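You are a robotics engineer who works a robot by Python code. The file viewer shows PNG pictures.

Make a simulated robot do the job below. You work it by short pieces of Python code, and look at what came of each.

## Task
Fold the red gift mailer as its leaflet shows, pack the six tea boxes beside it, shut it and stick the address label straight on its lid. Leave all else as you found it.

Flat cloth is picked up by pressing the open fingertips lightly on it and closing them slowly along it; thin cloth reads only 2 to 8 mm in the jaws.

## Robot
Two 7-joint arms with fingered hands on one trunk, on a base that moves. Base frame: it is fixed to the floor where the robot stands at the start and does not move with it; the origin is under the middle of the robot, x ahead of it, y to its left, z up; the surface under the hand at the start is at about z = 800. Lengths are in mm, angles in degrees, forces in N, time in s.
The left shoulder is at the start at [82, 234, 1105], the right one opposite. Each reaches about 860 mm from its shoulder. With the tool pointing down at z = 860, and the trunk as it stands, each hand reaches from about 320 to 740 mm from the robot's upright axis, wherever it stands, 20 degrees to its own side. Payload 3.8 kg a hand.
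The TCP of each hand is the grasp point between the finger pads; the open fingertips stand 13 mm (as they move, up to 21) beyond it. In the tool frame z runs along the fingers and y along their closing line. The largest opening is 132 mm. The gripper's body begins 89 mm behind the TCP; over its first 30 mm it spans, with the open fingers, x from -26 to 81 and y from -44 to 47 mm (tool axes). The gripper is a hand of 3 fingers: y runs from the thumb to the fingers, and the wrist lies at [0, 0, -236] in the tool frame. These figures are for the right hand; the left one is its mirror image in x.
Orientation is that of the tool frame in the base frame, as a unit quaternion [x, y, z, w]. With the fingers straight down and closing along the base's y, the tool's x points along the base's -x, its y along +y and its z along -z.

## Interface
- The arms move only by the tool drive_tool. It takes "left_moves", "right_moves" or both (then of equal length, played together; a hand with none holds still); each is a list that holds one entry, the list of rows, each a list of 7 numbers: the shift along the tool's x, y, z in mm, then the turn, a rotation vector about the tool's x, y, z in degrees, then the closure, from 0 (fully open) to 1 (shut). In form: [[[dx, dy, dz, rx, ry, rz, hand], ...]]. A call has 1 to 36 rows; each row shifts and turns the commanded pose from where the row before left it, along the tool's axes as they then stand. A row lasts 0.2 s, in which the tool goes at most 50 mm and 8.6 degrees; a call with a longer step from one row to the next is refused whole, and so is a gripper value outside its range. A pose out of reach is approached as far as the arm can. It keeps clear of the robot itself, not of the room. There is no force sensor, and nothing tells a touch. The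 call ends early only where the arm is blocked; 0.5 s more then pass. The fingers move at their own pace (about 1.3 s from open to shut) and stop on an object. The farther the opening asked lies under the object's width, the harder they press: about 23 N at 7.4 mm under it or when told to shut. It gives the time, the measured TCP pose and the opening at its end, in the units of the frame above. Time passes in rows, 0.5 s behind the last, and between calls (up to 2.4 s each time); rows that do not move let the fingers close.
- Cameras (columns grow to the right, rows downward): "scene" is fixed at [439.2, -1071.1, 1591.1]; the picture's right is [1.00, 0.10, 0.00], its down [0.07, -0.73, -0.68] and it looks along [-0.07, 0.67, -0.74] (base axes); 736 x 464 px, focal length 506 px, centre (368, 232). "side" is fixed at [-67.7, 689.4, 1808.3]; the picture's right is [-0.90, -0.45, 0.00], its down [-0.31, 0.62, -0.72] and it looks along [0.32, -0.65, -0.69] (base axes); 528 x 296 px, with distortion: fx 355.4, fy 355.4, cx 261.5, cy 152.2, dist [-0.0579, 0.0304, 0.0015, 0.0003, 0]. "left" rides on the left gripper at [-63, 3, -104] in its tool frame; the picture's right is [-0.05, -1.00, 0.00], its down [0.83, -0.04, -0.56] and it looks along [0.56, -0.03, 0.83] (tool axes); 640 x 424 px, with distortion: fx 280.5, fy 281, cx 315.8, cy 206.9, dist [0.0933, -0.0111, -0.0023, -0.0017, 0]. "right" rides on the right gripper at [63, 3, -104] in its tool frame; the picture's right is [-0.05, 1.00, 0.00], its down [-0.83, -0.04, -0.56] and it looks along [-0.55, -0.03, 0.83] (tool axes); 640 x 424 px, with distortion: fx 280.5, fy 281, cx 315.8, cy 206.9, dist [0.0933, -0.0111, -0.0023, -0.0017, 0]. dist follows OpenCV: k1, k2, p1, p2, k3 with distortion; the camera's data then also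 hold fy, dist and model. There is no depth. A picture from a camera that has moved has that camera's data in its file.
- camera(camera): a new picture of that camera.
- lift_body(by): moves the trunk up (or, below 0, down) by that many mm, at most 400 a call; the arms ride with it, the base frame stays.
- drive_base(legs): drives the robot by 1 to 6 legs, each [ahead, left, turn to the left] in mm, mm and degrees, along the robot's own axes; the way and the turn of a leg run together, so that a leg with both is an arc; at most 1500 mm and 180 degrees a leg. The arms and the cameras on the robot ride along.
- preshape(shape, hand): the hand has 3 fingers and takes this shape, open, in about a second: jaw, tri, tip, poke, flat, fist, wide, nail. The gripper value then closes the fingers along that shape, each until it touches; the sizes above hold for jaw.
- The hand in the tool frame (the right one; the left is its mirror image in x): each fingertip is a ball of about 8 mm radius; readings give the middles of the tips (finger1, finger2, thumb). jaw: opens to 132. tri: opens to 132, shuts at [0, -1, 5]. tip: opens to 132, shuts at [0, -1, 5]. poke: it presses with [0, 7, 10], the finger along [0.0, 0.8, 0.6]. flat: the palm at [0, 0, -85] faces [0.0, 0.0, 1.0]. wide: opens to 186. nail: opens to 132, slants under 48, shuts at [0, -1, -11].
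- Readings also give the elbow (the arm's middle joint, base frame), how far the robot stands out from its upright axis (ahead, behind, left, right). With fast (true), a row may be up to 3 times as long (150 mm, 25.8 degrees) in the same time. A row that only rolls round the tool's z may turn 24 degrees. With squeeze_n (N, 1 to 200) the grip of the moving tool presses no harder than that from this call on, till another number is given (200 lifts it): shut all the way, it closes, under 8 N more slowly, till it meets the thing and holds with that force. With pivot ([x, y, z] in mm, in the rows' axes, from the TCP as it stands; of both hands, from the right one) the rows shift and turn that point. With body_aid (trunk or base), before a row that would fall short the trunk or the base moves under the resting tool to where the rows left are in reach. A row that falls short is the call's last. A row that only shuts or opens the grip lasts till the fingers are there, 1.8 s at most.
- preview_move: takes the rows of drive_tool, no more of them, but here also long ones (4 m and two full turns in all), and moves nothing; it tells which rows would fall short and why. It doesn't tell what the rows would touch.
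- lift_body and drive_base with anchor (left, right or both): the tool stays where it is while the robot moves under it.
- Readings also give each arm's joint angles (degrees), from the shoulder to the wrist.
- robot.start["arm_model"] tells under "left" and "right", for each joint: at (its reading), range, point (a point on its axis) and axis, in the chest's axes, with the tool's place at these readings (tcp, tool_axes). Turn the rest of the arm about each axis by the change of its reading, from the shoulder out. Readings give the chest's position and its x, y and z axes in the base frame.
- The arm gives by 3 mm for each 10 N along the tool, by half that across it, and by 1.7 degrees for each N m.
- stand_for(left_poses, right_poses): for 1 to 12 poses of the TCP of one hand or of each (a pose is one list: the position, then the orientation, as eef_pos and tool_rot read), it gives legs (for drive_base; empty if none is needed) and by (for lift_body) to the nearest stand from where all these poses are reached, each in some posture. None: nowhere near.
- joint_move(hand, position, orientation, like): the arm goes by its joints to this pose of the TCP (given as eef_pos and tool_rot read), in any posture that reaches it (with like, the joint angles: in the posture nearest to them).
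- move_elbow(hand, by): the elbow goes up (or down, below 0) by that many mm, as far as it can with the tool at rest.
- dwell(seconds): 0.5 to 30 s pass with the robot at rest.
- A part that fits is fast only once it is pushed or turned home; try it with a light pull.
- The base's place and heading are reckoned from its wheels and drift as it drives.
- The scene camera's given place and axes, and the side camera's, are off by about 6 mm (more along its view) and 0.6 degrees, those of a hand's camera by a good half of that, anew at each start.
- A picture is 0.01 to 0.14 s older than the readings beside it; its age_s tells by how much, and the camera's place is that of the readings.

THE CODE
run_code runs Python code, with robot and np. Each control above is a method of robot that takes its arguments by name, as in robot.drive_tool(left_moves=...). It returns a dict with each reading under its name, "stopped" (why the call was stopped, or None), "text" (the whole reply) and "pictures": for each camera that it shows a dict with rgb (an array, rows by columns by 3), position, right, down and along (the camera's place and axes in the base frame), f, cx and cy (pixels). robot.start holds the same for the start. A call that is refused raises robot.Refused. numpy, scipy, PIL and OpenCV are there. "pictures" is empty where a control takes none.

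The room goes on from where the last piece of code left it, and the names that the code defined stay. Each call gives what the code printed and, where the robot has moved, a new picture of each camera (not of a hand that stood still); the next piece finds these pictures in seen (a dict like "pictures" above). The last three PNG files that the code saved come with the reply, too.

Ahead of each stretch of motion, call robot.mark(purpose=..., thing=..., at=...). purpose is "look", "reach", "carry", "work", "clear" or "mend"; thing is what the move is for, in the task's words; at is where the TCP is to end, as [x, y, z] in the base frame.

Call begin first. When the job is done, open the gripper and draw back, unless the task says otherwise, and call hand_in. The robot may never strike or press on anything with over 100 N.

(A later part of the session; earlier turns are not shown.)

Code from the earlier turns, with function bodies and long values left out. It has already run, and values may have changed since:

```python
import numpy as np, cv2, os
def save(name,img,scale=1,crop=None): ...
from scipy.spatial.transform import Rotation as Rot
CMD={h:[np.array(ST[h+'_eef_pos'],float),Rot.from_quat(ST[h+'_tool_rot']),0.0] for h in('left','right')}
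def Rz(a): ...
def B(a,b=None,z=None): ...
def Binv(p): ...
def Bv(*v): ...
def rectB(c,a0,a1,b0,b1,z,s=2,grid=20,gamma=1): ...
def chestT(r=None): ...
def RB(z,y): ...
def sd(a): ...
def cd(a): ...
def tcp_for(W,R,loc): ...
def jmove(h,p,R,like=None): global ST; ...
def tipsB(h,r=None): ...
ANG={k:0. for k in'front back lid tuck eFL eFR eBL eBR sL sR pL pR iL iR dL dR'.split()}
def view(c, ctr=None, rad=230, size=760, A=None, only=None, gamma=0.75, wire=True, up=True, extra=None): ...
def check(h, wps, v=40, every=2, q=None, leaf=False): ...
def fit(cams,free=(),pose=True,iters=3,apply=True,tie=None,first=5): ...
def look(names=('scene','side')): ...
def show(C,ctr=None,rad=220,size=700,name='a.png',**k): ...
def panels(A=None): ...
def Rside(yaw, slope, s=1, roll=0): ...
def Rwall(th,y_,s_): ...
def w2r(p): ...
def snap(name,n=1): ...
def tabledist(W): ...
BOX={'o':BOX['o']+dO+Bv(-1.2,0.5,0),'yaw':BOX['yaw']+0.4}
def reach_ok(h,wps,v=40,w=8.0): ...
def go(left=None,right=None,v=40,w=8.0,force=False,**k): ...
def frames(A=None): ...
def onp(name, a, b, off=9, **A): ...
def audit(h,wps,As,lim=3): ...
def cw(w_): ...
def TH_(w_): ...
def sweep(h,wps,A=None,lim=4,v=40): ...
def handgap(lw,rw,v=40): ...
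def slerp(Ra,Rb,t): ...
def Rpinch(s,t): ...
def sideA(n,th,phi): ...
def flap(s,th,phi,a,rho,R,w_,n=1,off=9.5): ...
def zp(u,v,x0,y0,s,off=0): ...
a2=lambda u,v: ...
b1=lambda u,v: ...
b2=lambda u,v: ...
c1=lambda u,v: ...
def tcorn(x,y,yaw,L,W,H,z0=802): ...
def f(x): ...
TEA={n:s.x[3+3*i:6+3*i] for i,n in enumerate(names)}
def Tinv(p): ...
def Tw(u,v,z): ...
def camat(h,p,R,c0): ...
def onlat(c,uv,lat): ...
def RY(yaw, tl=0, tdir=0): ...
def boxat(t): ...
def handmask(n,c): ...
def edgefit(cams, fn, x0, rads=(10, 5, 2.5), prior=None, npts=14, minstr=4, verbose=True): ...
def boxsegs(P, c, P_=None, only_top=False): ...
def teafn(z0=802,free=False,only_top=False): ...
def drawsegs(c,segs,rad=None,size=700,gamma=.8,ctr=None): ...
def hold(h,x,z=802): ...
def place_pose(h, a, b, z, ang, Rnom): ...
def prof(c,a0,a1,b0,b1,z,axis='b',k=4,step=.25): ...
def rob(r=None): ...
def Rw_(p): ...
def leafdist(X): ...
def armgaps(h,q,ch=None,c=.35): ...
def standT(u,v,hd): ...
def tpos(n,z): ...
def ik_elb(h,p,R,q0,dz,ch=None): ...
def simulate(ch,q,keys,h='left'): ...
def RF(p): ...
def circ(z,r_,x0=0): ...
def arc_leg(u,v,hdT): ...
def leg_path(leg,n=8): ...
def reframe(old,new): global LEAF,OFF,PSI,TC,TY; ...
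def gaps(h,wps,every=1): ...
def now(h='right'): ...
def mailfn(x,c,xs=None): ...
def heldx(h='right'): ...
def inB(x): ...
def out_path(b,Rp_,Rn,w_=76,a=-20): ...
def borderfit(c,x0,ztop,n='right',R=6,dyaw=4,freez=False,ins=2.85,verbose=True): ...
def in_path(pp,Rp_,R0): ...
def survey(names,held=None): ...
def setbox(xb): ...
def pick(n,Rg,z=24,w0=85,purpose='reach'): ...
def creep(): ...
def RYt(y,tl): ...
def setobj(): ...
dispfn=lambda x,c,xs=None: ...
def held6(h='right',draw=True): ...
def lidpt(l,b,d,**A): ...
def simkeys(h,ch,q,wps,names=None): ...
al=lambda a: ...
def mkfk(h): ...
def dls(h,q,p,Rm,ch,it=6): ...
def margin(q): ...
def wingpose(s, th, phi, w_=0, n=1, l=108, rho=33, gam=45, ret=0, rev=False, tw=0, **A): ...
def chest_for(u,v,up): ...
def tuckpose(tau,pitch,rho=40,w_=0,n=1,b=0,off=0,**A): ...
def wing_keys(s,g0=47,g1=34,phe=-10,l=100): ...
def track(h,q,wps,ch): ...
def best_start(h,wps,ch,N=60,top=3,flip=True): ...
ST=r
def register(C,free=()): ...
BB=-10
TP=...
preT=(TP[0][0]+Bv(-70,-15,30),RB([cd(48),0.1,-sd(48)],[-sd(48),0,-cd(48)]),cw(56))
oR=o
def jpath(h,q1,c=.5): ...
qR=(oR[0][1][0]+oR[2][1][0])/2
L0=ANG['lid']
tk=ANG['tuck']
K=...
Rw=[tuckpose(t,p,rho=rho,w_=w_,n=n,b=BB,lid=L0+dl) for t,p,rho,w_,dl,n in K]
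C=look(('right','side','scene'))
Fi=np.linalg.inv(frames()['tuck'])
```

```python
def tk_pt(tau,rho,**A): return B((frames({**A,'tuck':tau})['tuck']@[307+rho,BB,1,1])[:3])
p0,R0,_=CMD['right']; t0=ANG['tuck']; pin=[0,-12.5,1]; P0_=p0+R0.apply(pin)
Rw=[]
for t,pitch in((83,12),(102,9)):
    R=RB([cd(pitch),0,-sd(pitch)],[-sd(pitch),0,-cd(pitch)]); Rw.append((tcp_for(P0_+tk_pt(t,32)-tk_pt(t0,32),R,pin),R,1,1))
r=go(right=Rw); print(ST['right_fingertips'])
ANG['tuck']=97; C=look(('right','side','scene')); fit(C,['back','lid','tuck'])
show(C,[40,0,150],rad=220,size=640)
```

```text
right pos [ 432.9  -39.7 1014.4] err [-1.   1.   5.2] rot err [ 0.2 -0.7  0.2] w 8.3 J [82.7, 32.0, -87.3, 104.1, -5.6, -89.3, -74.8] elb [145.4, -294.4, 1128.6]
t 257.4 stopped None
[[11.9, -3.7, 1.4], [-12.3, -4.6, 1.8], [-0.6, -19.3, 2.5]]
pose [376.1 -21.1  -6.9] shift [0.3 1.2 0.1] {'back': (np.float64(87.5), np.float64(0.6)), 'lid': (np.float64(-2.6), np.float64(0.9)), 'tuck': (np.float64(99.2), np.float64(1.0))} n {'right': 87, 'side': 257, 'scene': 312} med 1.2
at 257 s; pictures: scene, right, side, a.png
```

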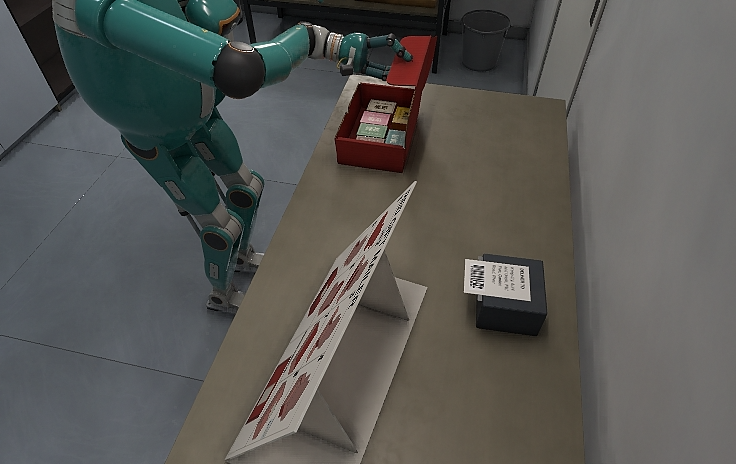

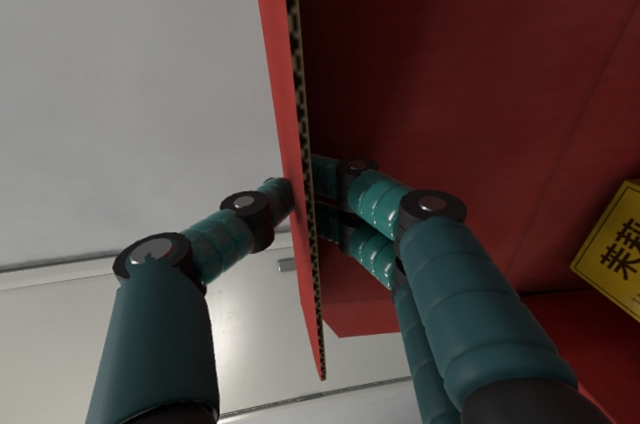

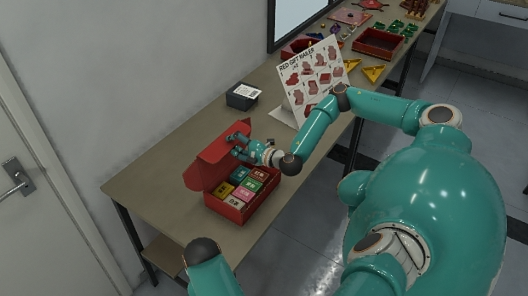

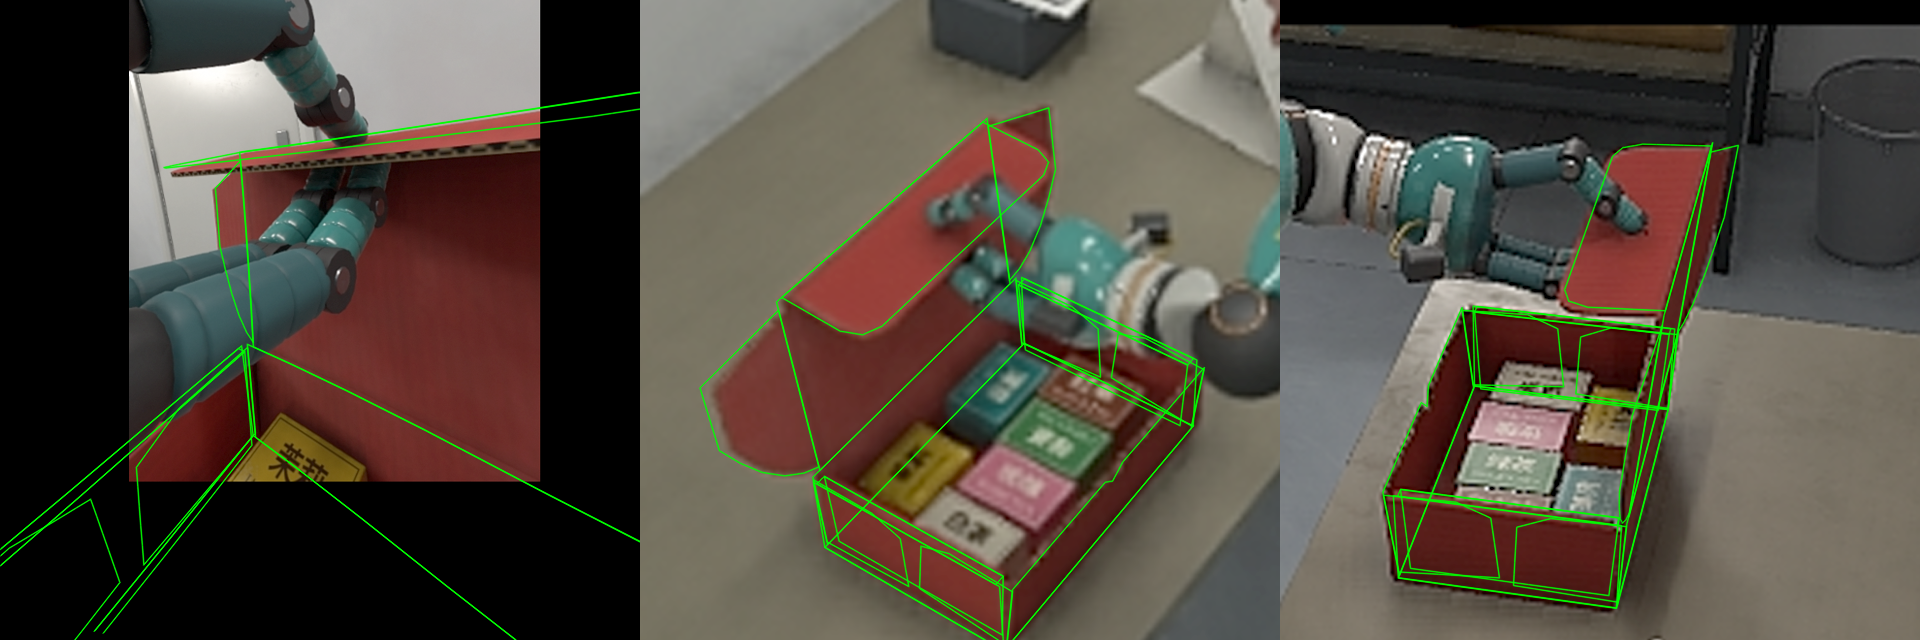

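```python
WK=dict(rev=True,l=110,rho=43)
ANG.update(tuck=60,lid=-3.5,back=86.5)
def Rtk(p,yaw=0): return Rot.from_rotvec(Bv(0,0,1)*np.radians(yaw))*RB([cd(p),0,-sd(p)],[-sd(p),0,-cd(p)])
preR=wingpose(-1,ANG['dR'],24,44,ret=62,gam=45,**WK)
Rw=[tuckpose(84,13,rho=35,w_=14,n=1,b=BB),tuckpose(66,20,rho=40,w_=36,n=1,b=BB),tuckpose(62,26,rho=70,w_=44,n=1,b=BB-4),tuckpose(62,28,rho=104,w_=44,n=1,b=BB-25)]
Rw+=[(B(5,-120,268),slerp(Rw[-1][1],preR[1],.4),cw(44),5),(preR[0]+Bv(-22,-8,12),slerp(Rw[-1][1],preR[1],.85),cw(44),5),(preR[0],preR[1],cw(44),2)]
sweep('right',Rw,lim=10); check('right',Rw,every=4); print(Binv(preR[0]))
gaps('right',Rw)
```

```text
right 0 {'tuck': 'thm -11'}
right 1 {'tuck': 'thm 10'}
0 [ 86  34 -83 106   3 -88 -79] err 0.0 elb [ 150 -298 1153] wr [ 210  -11 1092] 
4 [ 90  47 -70 120  33 -90 -86] err 0.0 elb [ 128 -354 1207] wr [ 180  -60 1210] 
8 [ 80  65 -60 122  52 -69 -91] err 0.0 elb [  58 -440 1203] wr [ 193 -175 1227] 
12 [  68   71  -48  103   85  -55 -119] err 0.0 elb [  14 -472 1177] wr [ 259 -305 1220] 
15 [  65   63  -42   84  102  -60 -136] err 0.0 elb [  38 -453 1145] wr [ 317 -357 1196] 
[  69.03033354 -195.73998093  229.23830682]
{'armleaf': (176, 15), 'handleaf': (141, 15), 'armlid': (169, 0), 'handlid': (-9, 0)} end [  67.   65.  -47.   84.  105.  -58. -136.] elb [-125. -754.  354.]
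at 257 s; pictures: none, as the robot has not moved
```

```python
robot.mark(purpose='reach',thing='right dust wing of the lid',at=[float(v) for v in wingpose(-1,ANG['dR'],24,gam=45,**WK)[0]])
r=go(right=Rw)
C=look(('right','side','scene')); fit(C,['back','lid','tuck','dL','dR'])
def wing_keys(s,g0=45,g1=33,phe=-8):
    K=[(0,22,g0,{}),(30,18,g0,{}),(60,6,g0,{}),(100,phe,g0,{})]+[(100,phe,g0+(g1-g0)*t,al(a)) for a,t in((80,.1),(62,.3),(47,.6),(36,1))]
    return [wingpose(s,th,ph,gam=g,**WK,**A) for th,ph,g,A in K],[{**A,'dL':th,'dR':th} for th,ph,g,A in K]
preL=wingpose(1,ANG['dL']+6,26,44,ret=100,gam=45,**WK)
ch=chestT(); oL=best_start('left',[preL]+wing_keys(1)[0],ch,N=90,top=4)
print(track('right',np.array(ST['right_joint angles']),[CMD['right']]+wing_keys(-1)[0],ch)[0])
audit('left',*wing_keys(1),lim=10)
jpath('left',oL[0][1][0])
show(C,[40,0,150],rad=220,size=640)
```

```text
right pos [ 420.4 -224.2 1030.8] err [-0.8 -0.5 -0.4] rot err [0.1 0.  0. ] w 44.3 J [68.9, 65.6, -49.1, 84.3, 106.9, -56.7, -136.7] elb [38.2, -456.6, 1163.3]
t 261.1 stopped None
pose [376.9 -26.2  -6.7] shift [ 0.8 -5.1  0.2] {'back': (np.float64(87.5), np.float64(0.6)), 'lid': (np.float64(-4.4), np.float64(0.8)), 'tuck': (np.float64(58.3), np.float64(0.8)), 'dL': (np.float64(-11.4), np.float64(0.7)), 'dR': (np.float64(-1.6), np.float64(0.8))} n {'right': 118, 'side': 342, 'scene': 274} med 1.43
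left 20 [  68   61  -40   74  110  -69 -152] [ 52  41 -85 115 -42 -87  21] elb [-132.  179.  348.] [-146.  112.  200.] min q4 69.0
left 18 [  61   51  -19   73   94  -82 -149] [ 32  35 -63 115 -51 -71   6] elb [-122.  153.  298.] [-228.  106.  128.] min q4 69.0
left 18 [  73   65  -50   74  118  -64 -154] [ 63  40 -97 115 -36 -94  30] elb [-135.  185.  372.] [-111.   98.  239.] min q4 69.0
left 17 [  75   66  -54   74  121  -63 -155] [  66   40 -101  115  -34  -96   33] elb [-135.  186.  381.] [-99.  91. 253.] min q4 69.0
18.409412949336154
{'dL': 0, 'dR': 0} {'dL': 'f2tip -5'}
{'dL': 30, 'dR': 30} {'dL': 'f1tip -5'}
{'dL': 60, 'dR': 60} {'dL': 'f1tip -5'}
{'dL': 100, 'dR': 100} {'dL': 'thtip -5'}
{'back': 90, 'lid': 10, 'dL': 100, 'dR': 100} {'dL': 'thtip -5'}
{'back': 90, 'lid': 28, 'dL': 100, 'dR': 100} {'dL': 'thtip -5'}
{'back': 90, 'lid': 43, 'dL': 100, 'dR': 100} {'tuck': 'f2p 9', 'dL': 'thtip -5'}
{'back': 90, 'lid': 54, 'dL': 100, 'dR': 100} {'tuck': 'f2p 3', 'dL': 'thtip -5'}
l 0.0 [-233  433  167] [853, 845, 412, 391] {}
l 0.12 [-156  319  207] [853, 742, 397, 265] {}
l 0.25 [-67 260 298] [853, 686, 383, 186] {}
l 0.38 [ 21 270 386] [852, 683, 369, 168] {}
l 0.5 [ 97 325 425] [852, 722, 353, 216] {}
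l 0.62 [147 375 396] [852, 760, 337, 224] {}
l 0.75 [160 376 326] [838, 754, 317, 184] {}
l 0.88 [133 316 264] [819, 695, 295, 103] {}
l 1.0 [ 69 225 253] [795, 627, 272, 77] {}
at 261 s; pictures: scene, right, side, a.png
```

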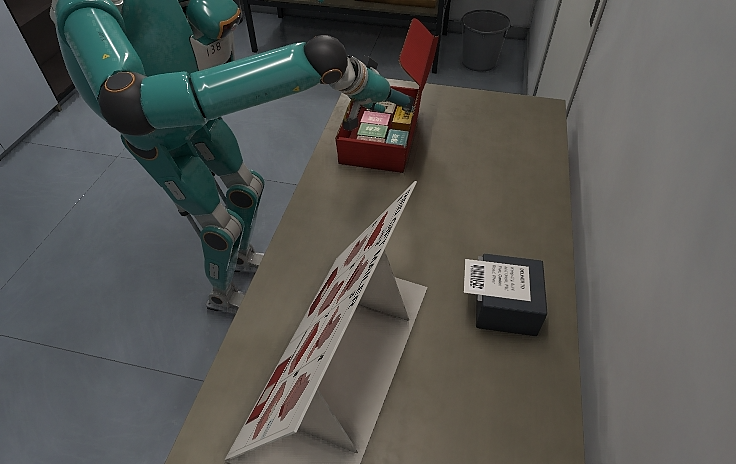

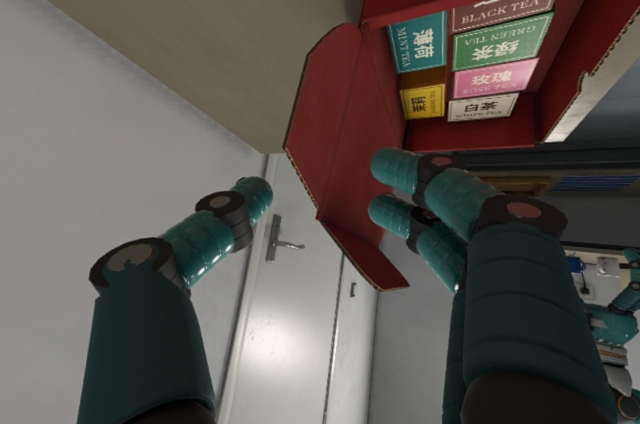

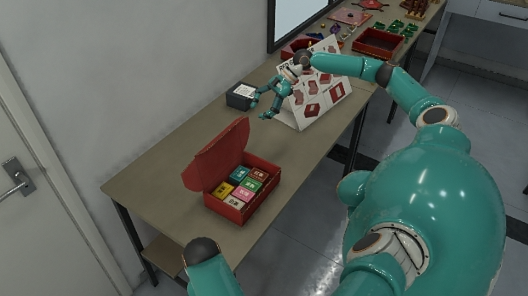

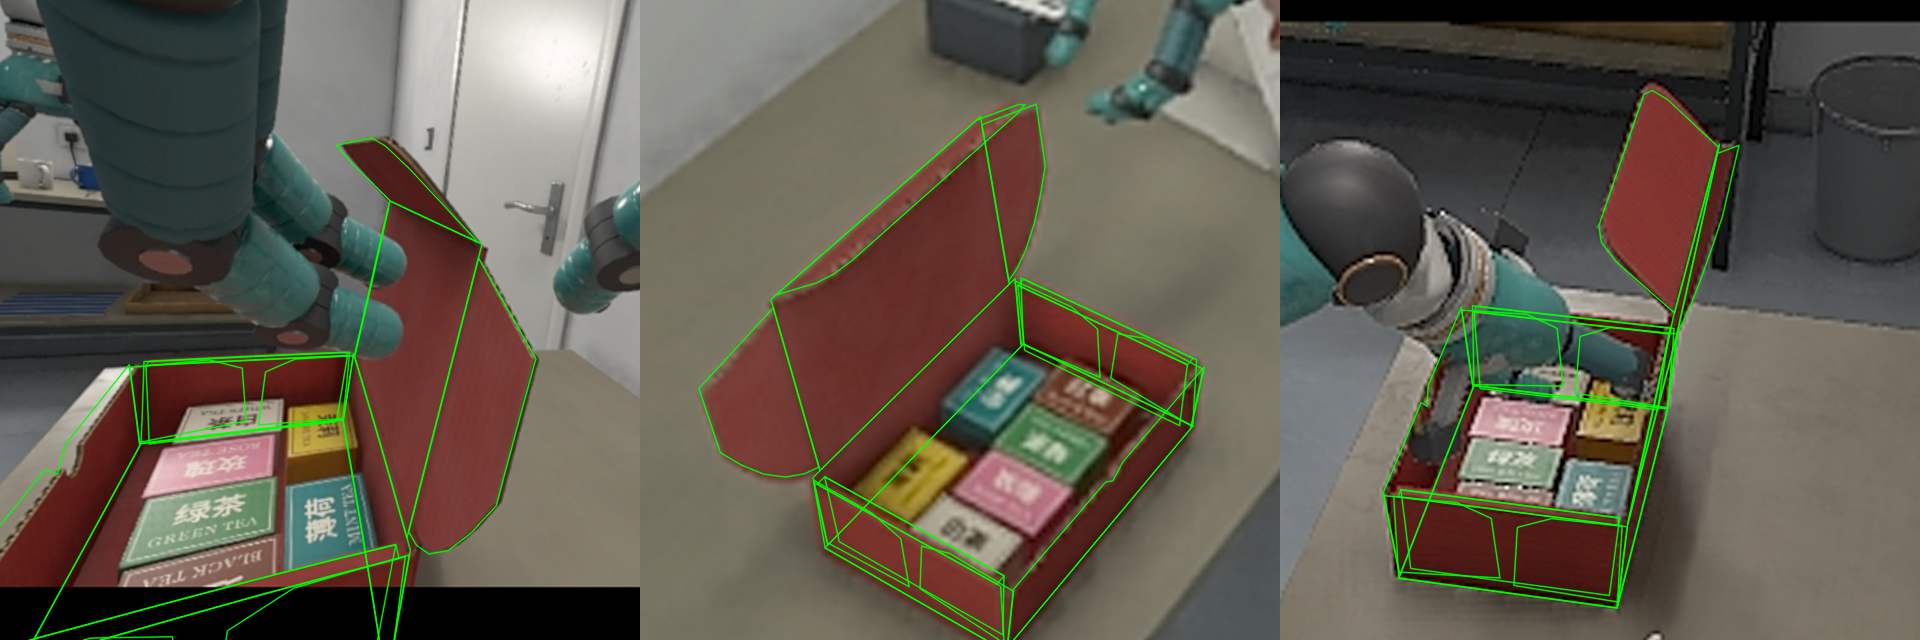

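```python
robot.mark(purpose='reach',thing='left dust wing of the lid',at=[float(v) for v in wingpose(1,ANG['dL'],24,gam=45,**WK)[0]])
r=jmove('left',preL[0],preL[1],oL[0][1][0])
C=look(('left','right','side','scene')); fit({k:C[k] for k in('left','right')},['back','lid','tuck','dL','dR','front'],apply=False); fit(C,['back','lid','tuck','dL','dR','front'])
save('a.png',np.hstack([view(C[k],[60,s*110,140],130,900) for k,s in(('left',1),('right',-1))]))
```

```text
left pos [ 470.9  190.4 1056.5] err [-0.4  0.9  1.7] rot err [-0.1  0.1  0.1] w 87.4 J [66.9, 59.6, -37.0, 73.3, 108.2, -70.9, -151.4] elb [153.1, 467.4, 1143.4]
t 266.6 stopped None
pose [371.3 -26.2  -5.9] shift [-5.6  0.   0.8] {'back': (np.float64(79.0), np.float64(1.0)), 'lid': (np.float64(5.3), np.float64(1.1)), 'tuck': (np.float64(54.1), np.float64(0.6)), 'dL': (np.float64(-7.8), np.float64(0.8)), 'dR': (np.float64(1.2), np.float64(1.0)), 'front': (np.float64(94.1), np.float64(1.0))} n {'left': 198, 'right': 103} med 0.74
pose [374.2 -26.7  -5.8] shift [-2.7 -0.5  0.9] {'back': (np.float64(79.7), np.float64(0.3)), 'lid': (np.float64(5.6), np.float64(0.4)), 'tuck': (np.float64(55.6), np.float64(1.0)), 'dL': (np.float64(-8.1), np.float64(0.6)), 'dR': (np.float64(2.4), np.float64(0.5)), 'front': (np.float64(91.9), np.float64(0.3))} n {'left': 195, 'right': 103, 'side': 312, 'scene': 329} med 1.23
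at 267 s; pictures: scene, left, side, a.png
```

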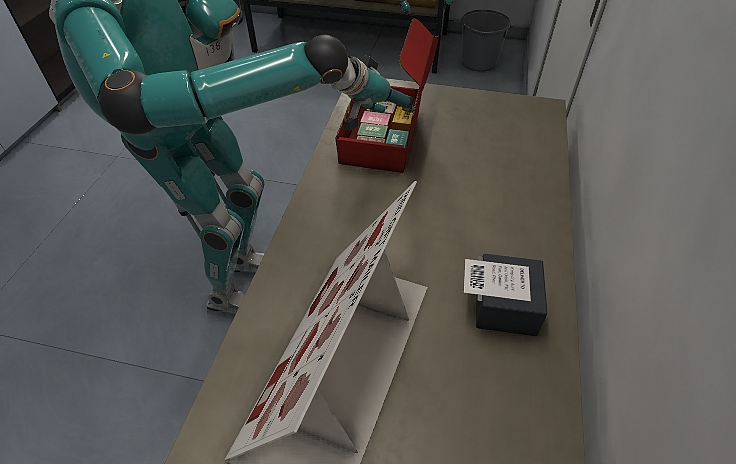

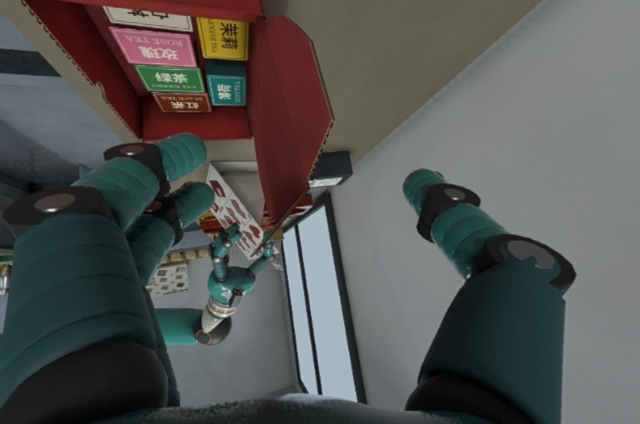

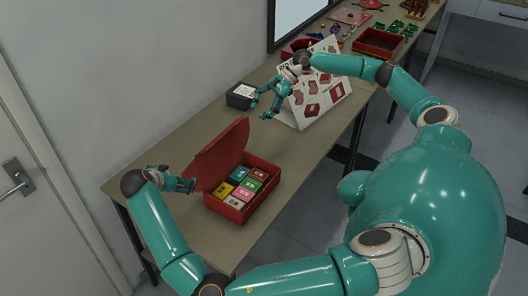

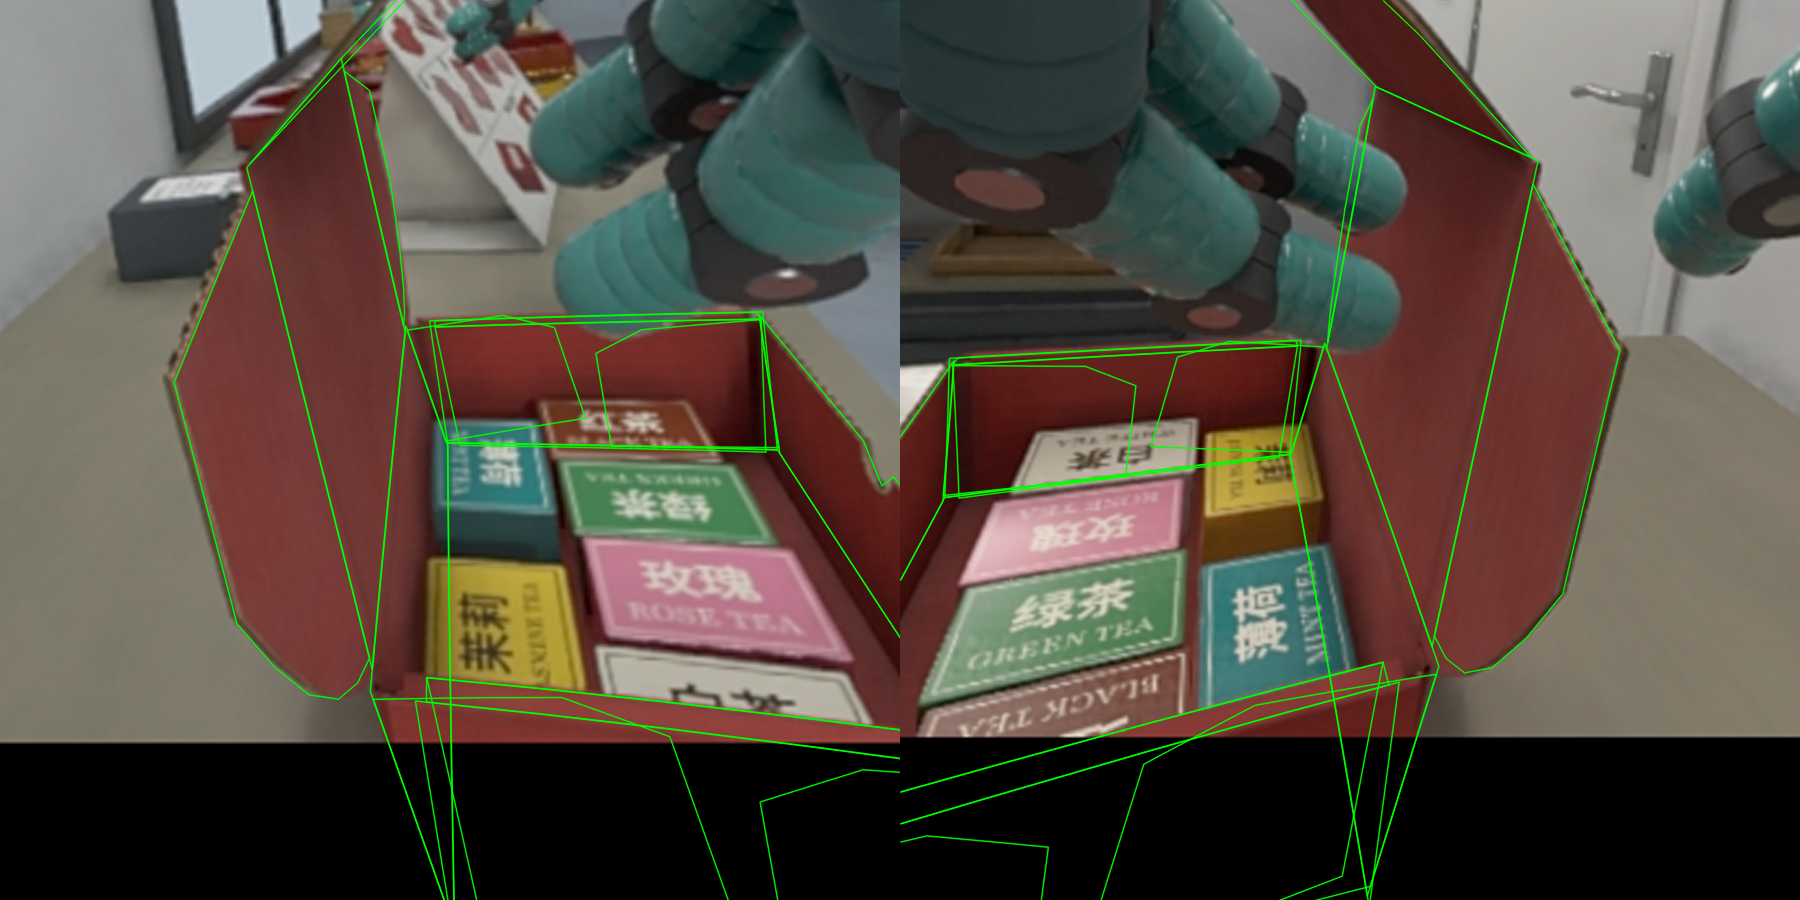

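```python
ANG.update(front=83.5,back=86,lid=-3.5)
REL={'rose':(-20.0,27.2,-.5),'green':(-17.2,-24.8,0),'yellow':(49,45.7,90.2)}
BOX['o']=np.r_[378,-25,802.]; BOX['yaw']=-6.5
for k in('left','right'):
    for n,t in REL.items():
        x=borderfit(C[k],np.r_[B(t[0],t[1],0)[:2],t[2]+BOX['yaw']],839,n=k,R=7,dyaw=2,verbose=False); print(k,n,(inB(x)-t).round(1))
for k in('left','right'):
    s=1 if k=='left' else -1
    print(k,'far top',prof(C[k],-30,20,*sorted((-s*105,-s*135)),75,k=3),'near top',prof(C[k],30,70,*sorted((s*105,s*135)),75,k=3),'front floor',prof(C[k],-90,-65,*sorted((-s*20,-s*90)),2,'a',2))
save('a.png',np.hstack([rectB(C[k],-100,100,-135,135,75,3.2,20,.7) for k in('left','right')]))
```

```text
left rose [ 3.2 -3.7  0.6]
left green [ 5.3 -3.8  1. ]
left yellow [ 3.9 -0.6 -0.2]
right rose [ 3.4 -0.7  0.3]
right green [ 3.5 -0.5  0.8]
right yellow [ 3.2  8.5 -0.6]
left far top [(-124.2, 2.799999952316284), (-120.5, 2.4000000953674316), (-108.5, 2.5)] near top [(113.8, 36.29999923706055), (132.2, 34.400001525878906), (133.5, 35.099998474121094)] front floor [(-76.2, 7.199999809265137), (-74.0, 34.20000076293945)]
right far top [(115.0, 11.899999618530273), (122.0, 12.899999618530273), (134.0, 4.0)] near top [(-133.8, 12.199999809265137), (-127.5, 29.700000762939453), (-118.0, 32.099998474121094)] front floor [(-78.2, 7.199999809265137), (-76.2, 39.79999923706055)]
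at 267 s; pictures: a.png
```

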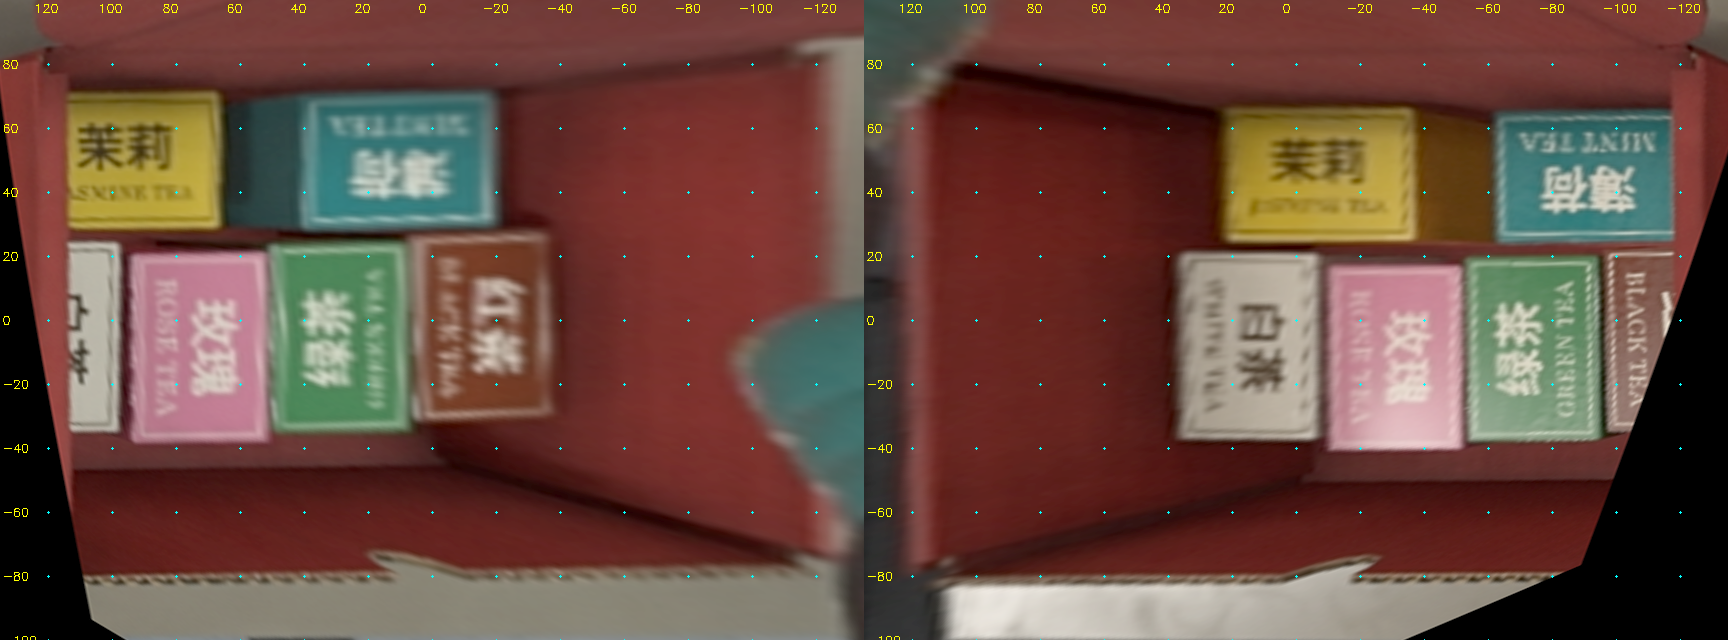

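```python
oldP=np.r_[376,-22.5,802]+Rz(-6.7).apply([[-79,-122,0],[-79,122,0],[79,122,0],[79,-122,0]])
newo=B(3.3,-2.1,0); newy=BOX['yaw']+.4
reframe(oldP,newo+Rz(newy).apply([[-79,-122,0],[-79,122,0],[79,122,0],[79,-122,0]]))
BOX['o']=newo; BOX['yaw']=newy; ANG['front']=85.5
REL.update(white=(-15.3,82.8,0),black=(-14,-76.5,0),mint=(47,-48,90))
def settea():
    for n,t in REL.items(): TEA[n]=np.r_[B(t[0],t[1],0)[:2],t[2]+BOX['yaw'],1]
    setobj()
settea()
o_=dict(BOX); fit({k:C[k] for k in('left','right')},['back','lid','tuck','dL','dR'],pose=False); print(Binv(o_['o'])); BOX.update(o_)
save('a.png',np.hstack([view(C[k],[60,s*110,140],130,900) for k,s in(('left',1),('right',-1))]))
for s,h,k in((1,'left','dL'),(-1,'right','dR')):
    w_=[wingpose(s,ANG[k],24,48,n=2,ret=34,gam=45,**WK),wingpose(s,ANG[k],24,44,n=2,gam=45,**WK)]; sweep(h,w_,lim=12)
```

```text
turn 0.6 shift [ 5. -5.] res [[0.0, 0.0], [0.0, -0.0], [0.0, 0.0], [0.0, 0.0]]
pose [381.8 -27.5  -6.1] shift [ 0.8 -0.  -0. ] {'back': (np.float64(87.0), np.float64(0.6)), 'lid': (np.float64(-2.3), np.float64(0.9)), 'tuck': (np.float64(55.5), np.float64(0.7)), 'dL': (np.float64(-7.8), np.float64(0.7)), 'dR': (np.float64(0.5), np.float64(0.8))} n {'left': 198, 'right': 103} med 0.76
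[-0.79940553 -0.08150628  0.        ]
at 267 s; pictures: a.png
```

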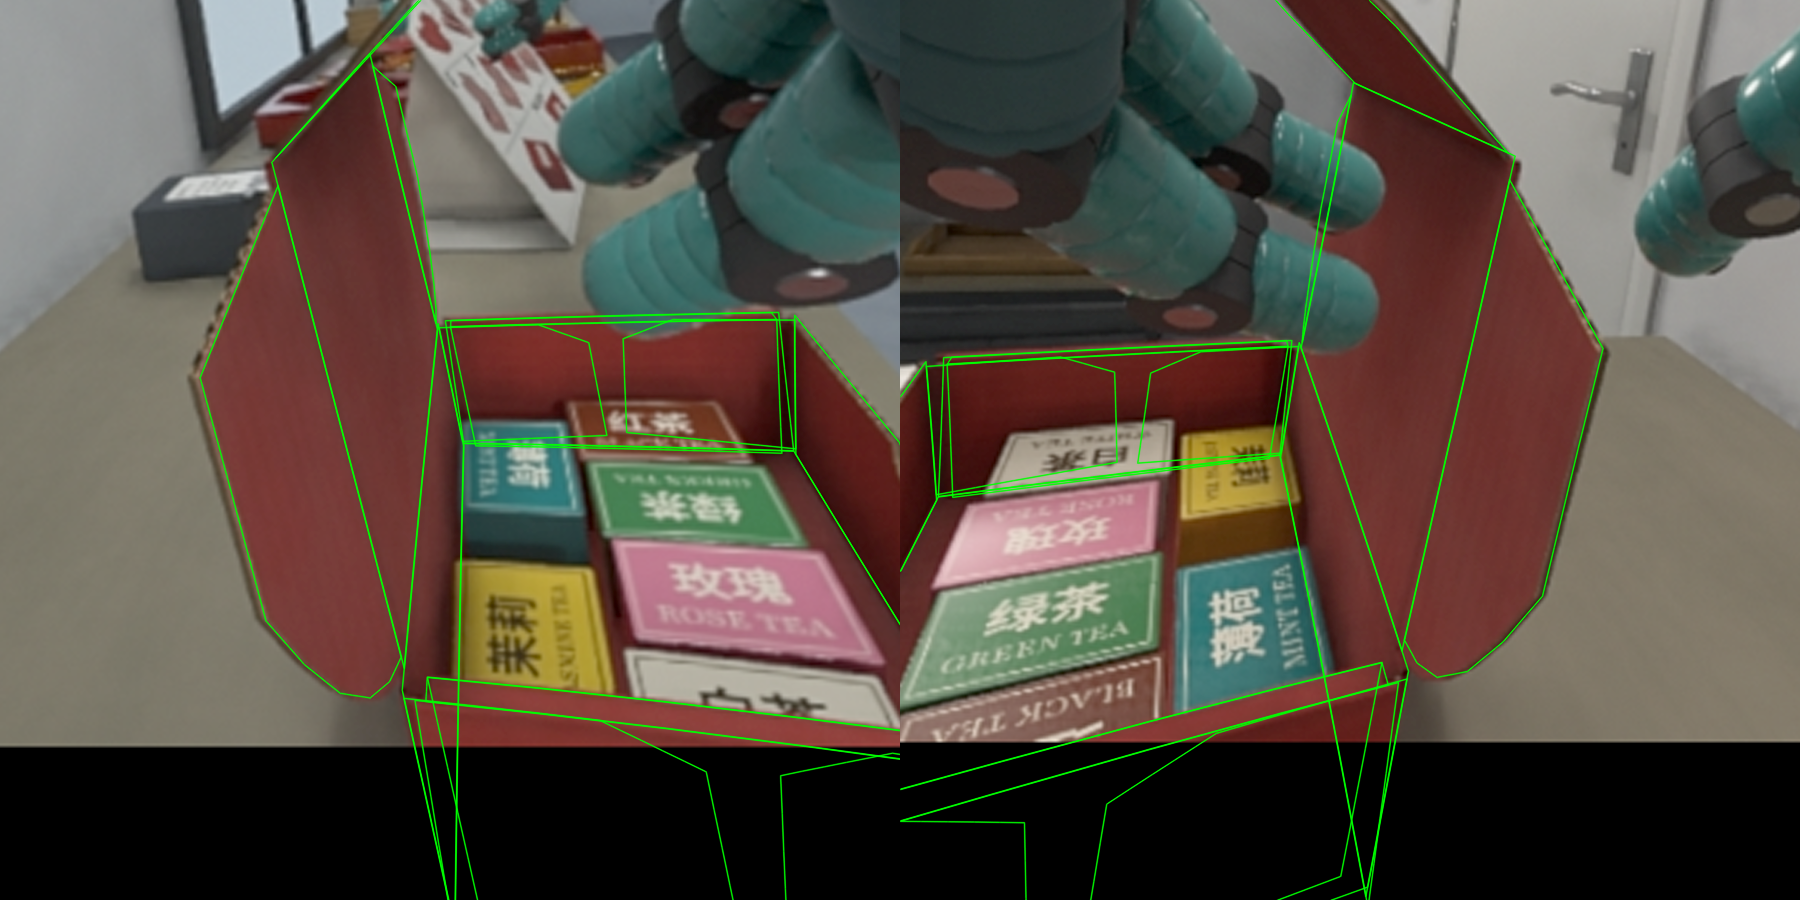

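```python
L0=ANG['lid']
def both(K,**A): return {h:[wingpose(s,(ANG[k] if th is None else th),ph,w_,n=n,ret=ret,gam=g,tw=tw,**WK,**{**A,**AA}) for th,ph,tw,w_,n,ret,g,AA in K] for s,h,k in((1,'left','dL'),(-1,'right','dR'))}
K=[(None,24,0,50,2,34,45,{}),(None,24,0,42,2,0,45,{}),(4,24,4,18,1,0,45,{}),(10,24,8,0,1,0,45,dict(lid=L0+2)),(16,24,8,0,1,0,45,dict(lid=L0+3)),(38,20,6,0,3,0,45,dict(lid=L0+3)),(66,8,0,0,2,0,45,dict(lid=L0+2))]
W2=both(K); print(handgap(W2['left'],W2['right']).min())
robot.mark(purpose='work',thing='dust wings of the lid',at=[float(v) for v in W2['right'][-1][0]])
r=go(**W2,squeeze_n=200); print(ST['left_fingertips'],ST['right_fingertips'])
ANG.update(dL=55,dR=55); C=look(('left','right','side','scene')); fit(C,['back','lid','tuck','dL','dR'])
show({k:C[k] for k in('left','right','side')},[40,0,130],rad=200,size=640)
```

```text
180.0
left pos [441.7  98.1 990. ] err [ 0.1  1.1 -0.8] rot err [-0.   0.1 -0.1] w 11.0 J [65.7, 48.2, -47.6, 106.7, 43.6, -77.0, -45.5] elb [169.8, 416.0, 1099.7]
right pos [ 414.4 -161.6  991.3] err [0.4 0.3 0.5] rot err [-0.   0.2 -0.2] w 8.0 J [71.3, 55.5, -56.9, 107.4, 48.5, -69.3, -41.3] elb [76.5, -419.7, 1140.2]
t 269.9 stopped None
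[[-11.8, -0.8, 1.9], [11.6, 3.3, 2.9], [-0.9, -14.3, 0.5]] [[12.2, 2.5, 2.5], [-12.1, 6.2, 3.1], [-0.7, -10.9, 1.8]]
pose [381.3 -28.9  -5.2] shift [ 0.3 -1.5  0.9] {'back': (np.float64(85.8), np.float64(0.4)), 'lid': (np.float64(3.4), np.float64(0.6)), 'tuck': (np.float64(56.4), np.float64(0.7)), 'dL': (np.float64(53.7), np.float64(0.6)), 'dR': (np.float64(61.6), np.float64(0.7))} n {'left': 40, 'right': 51, 'side': 225, 'scene': 288} med 1.02
at 270 s; pictures: scene, right, left, side, a.png
```

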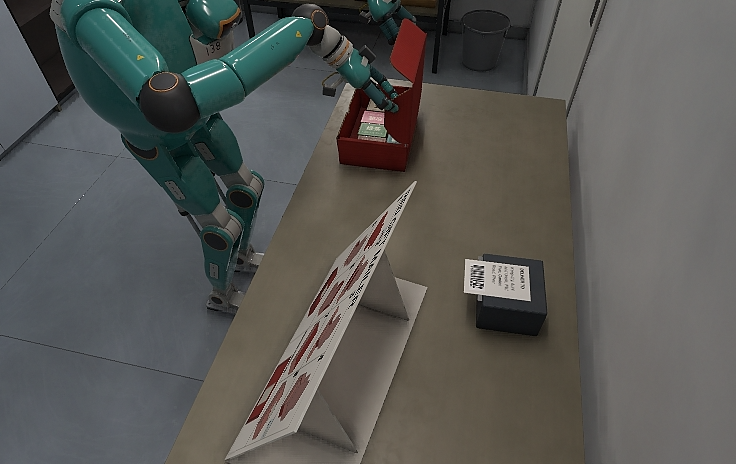

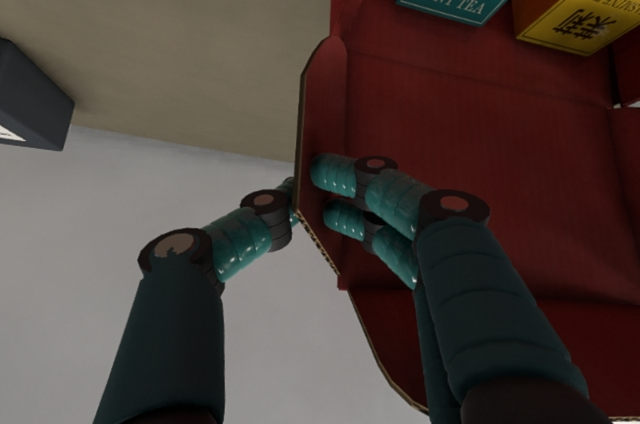

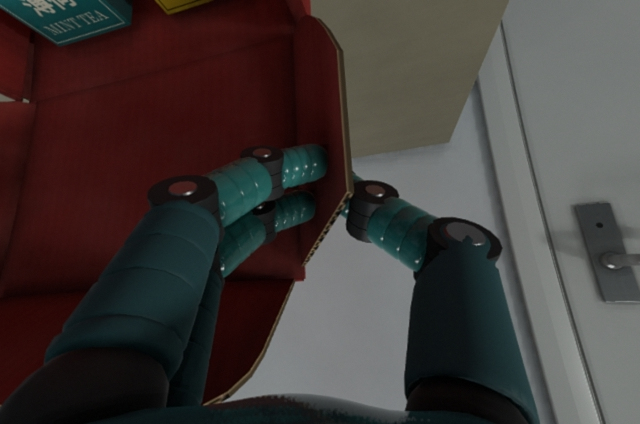

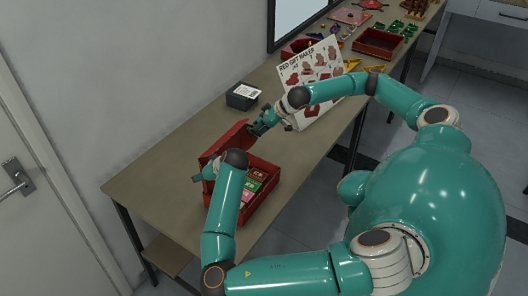

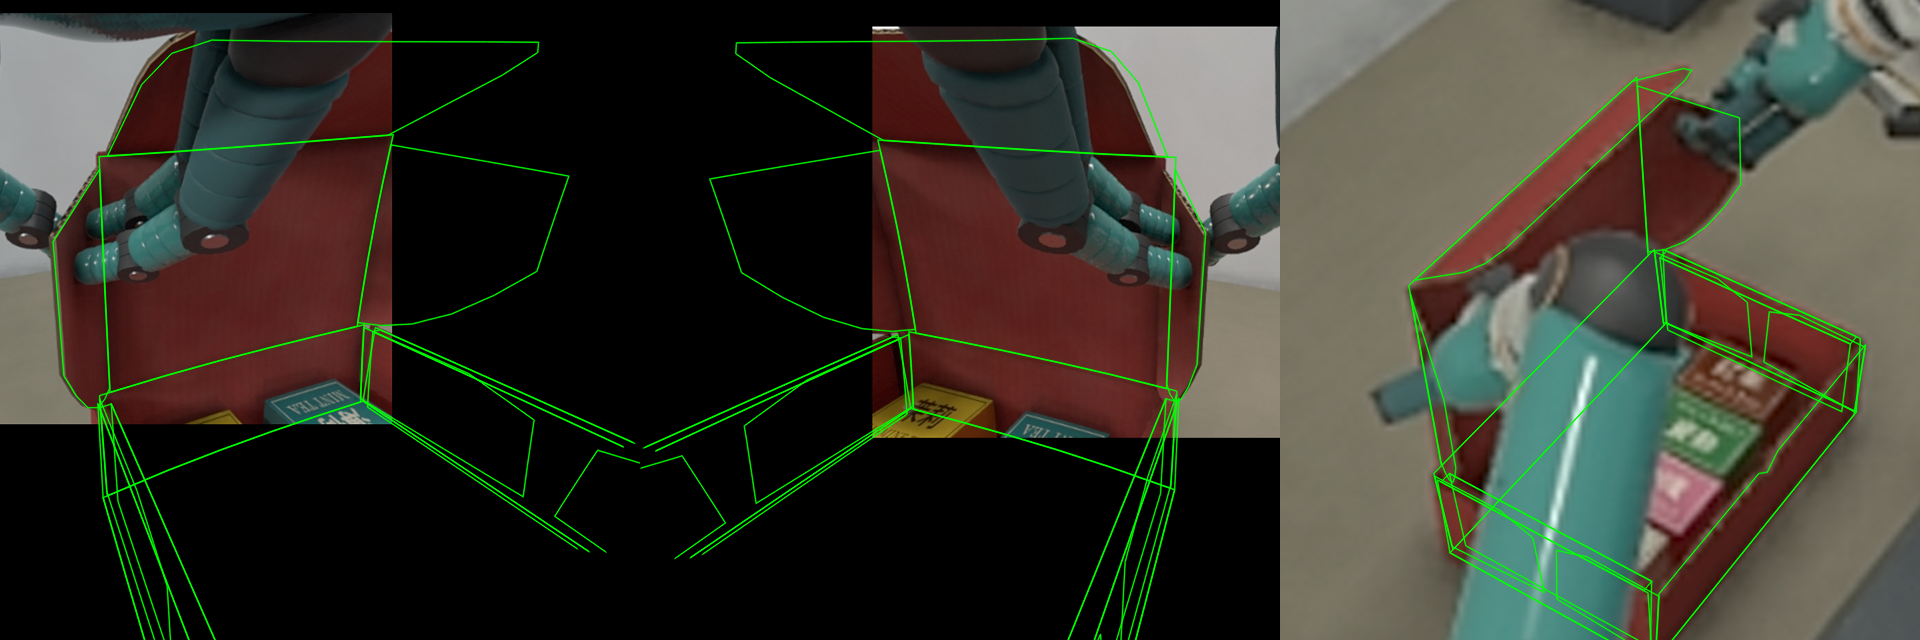

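```python
BOX.update(o_); BOXN=dict(o_)
K=[(86,0,0,0,2,0,45,dict(back=87,lid=3)),(103,-6,-3,0,2,0,44.5,dict(back=88,lid=8)),(103,-6,-3,0,2,0,43.5,dict(back=89,lid=19))]
W2=both(K)
r=go(**W2); print(ST['left_fingertips'],ST['right_fingertips'])
ANG.update(dL=96,dR=96,back=89,lid=19); C=look(('left','right','side','scene')); fit(C,['back','lid','tuck','dL','dR'])
show({k:C[k] for k in('left','right','side')},[30,0,120],rad=200,size=640)
```

```text
left pos [394.1  74.9 971.2] err [-0.3  0.9  1.9] rot err [-0.5 -0.   0.1] w 7.6 J [56.8, 38.6, -56.4, 119.8, 2.7, -90.6, -7.0] elb [155.3, 385.5, 1030.5]
right pos [ 372.8 -129.8  969.2] err [ 0.2 -0.4 -0.1] rot err [0.  0.1 0.1] w 6.4 J [61.7, 45.7, -63.3, 121.7, 6.9, -87.5, 0.1] elb [74.2, -388.9, 1070.0]
t 271.6 stopped None
[[-12.3, 0.0, 2.7], [12.1, 1.1, 2.9], [-0.1, -14.4, 1.3]] [[12.2, 2.5, 2.5], [-12.2, 4.8, 1.9], [-0.7, -10.9, 1.8]]
pose [382.2 -26.2  -4.7] shift [1.2 1.3 1.4] {'back': (np.float64(89.3), np.float64(0.4)), 'lid': (np.float64(19.1), np.float64(0.6)), 'tuck': (np.float64(56.0), np.float64(0.7)), 'dL': (np.float64(98.9), np.float64(100.2)), 'dR': (np.float64(96.0), np.float64(0.5))} n {'left': 57, 'right': 57, 'side': 201, 'scene': 270} med 0.87
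at 272 s; pictures: scene, right, left, side, a.png
```

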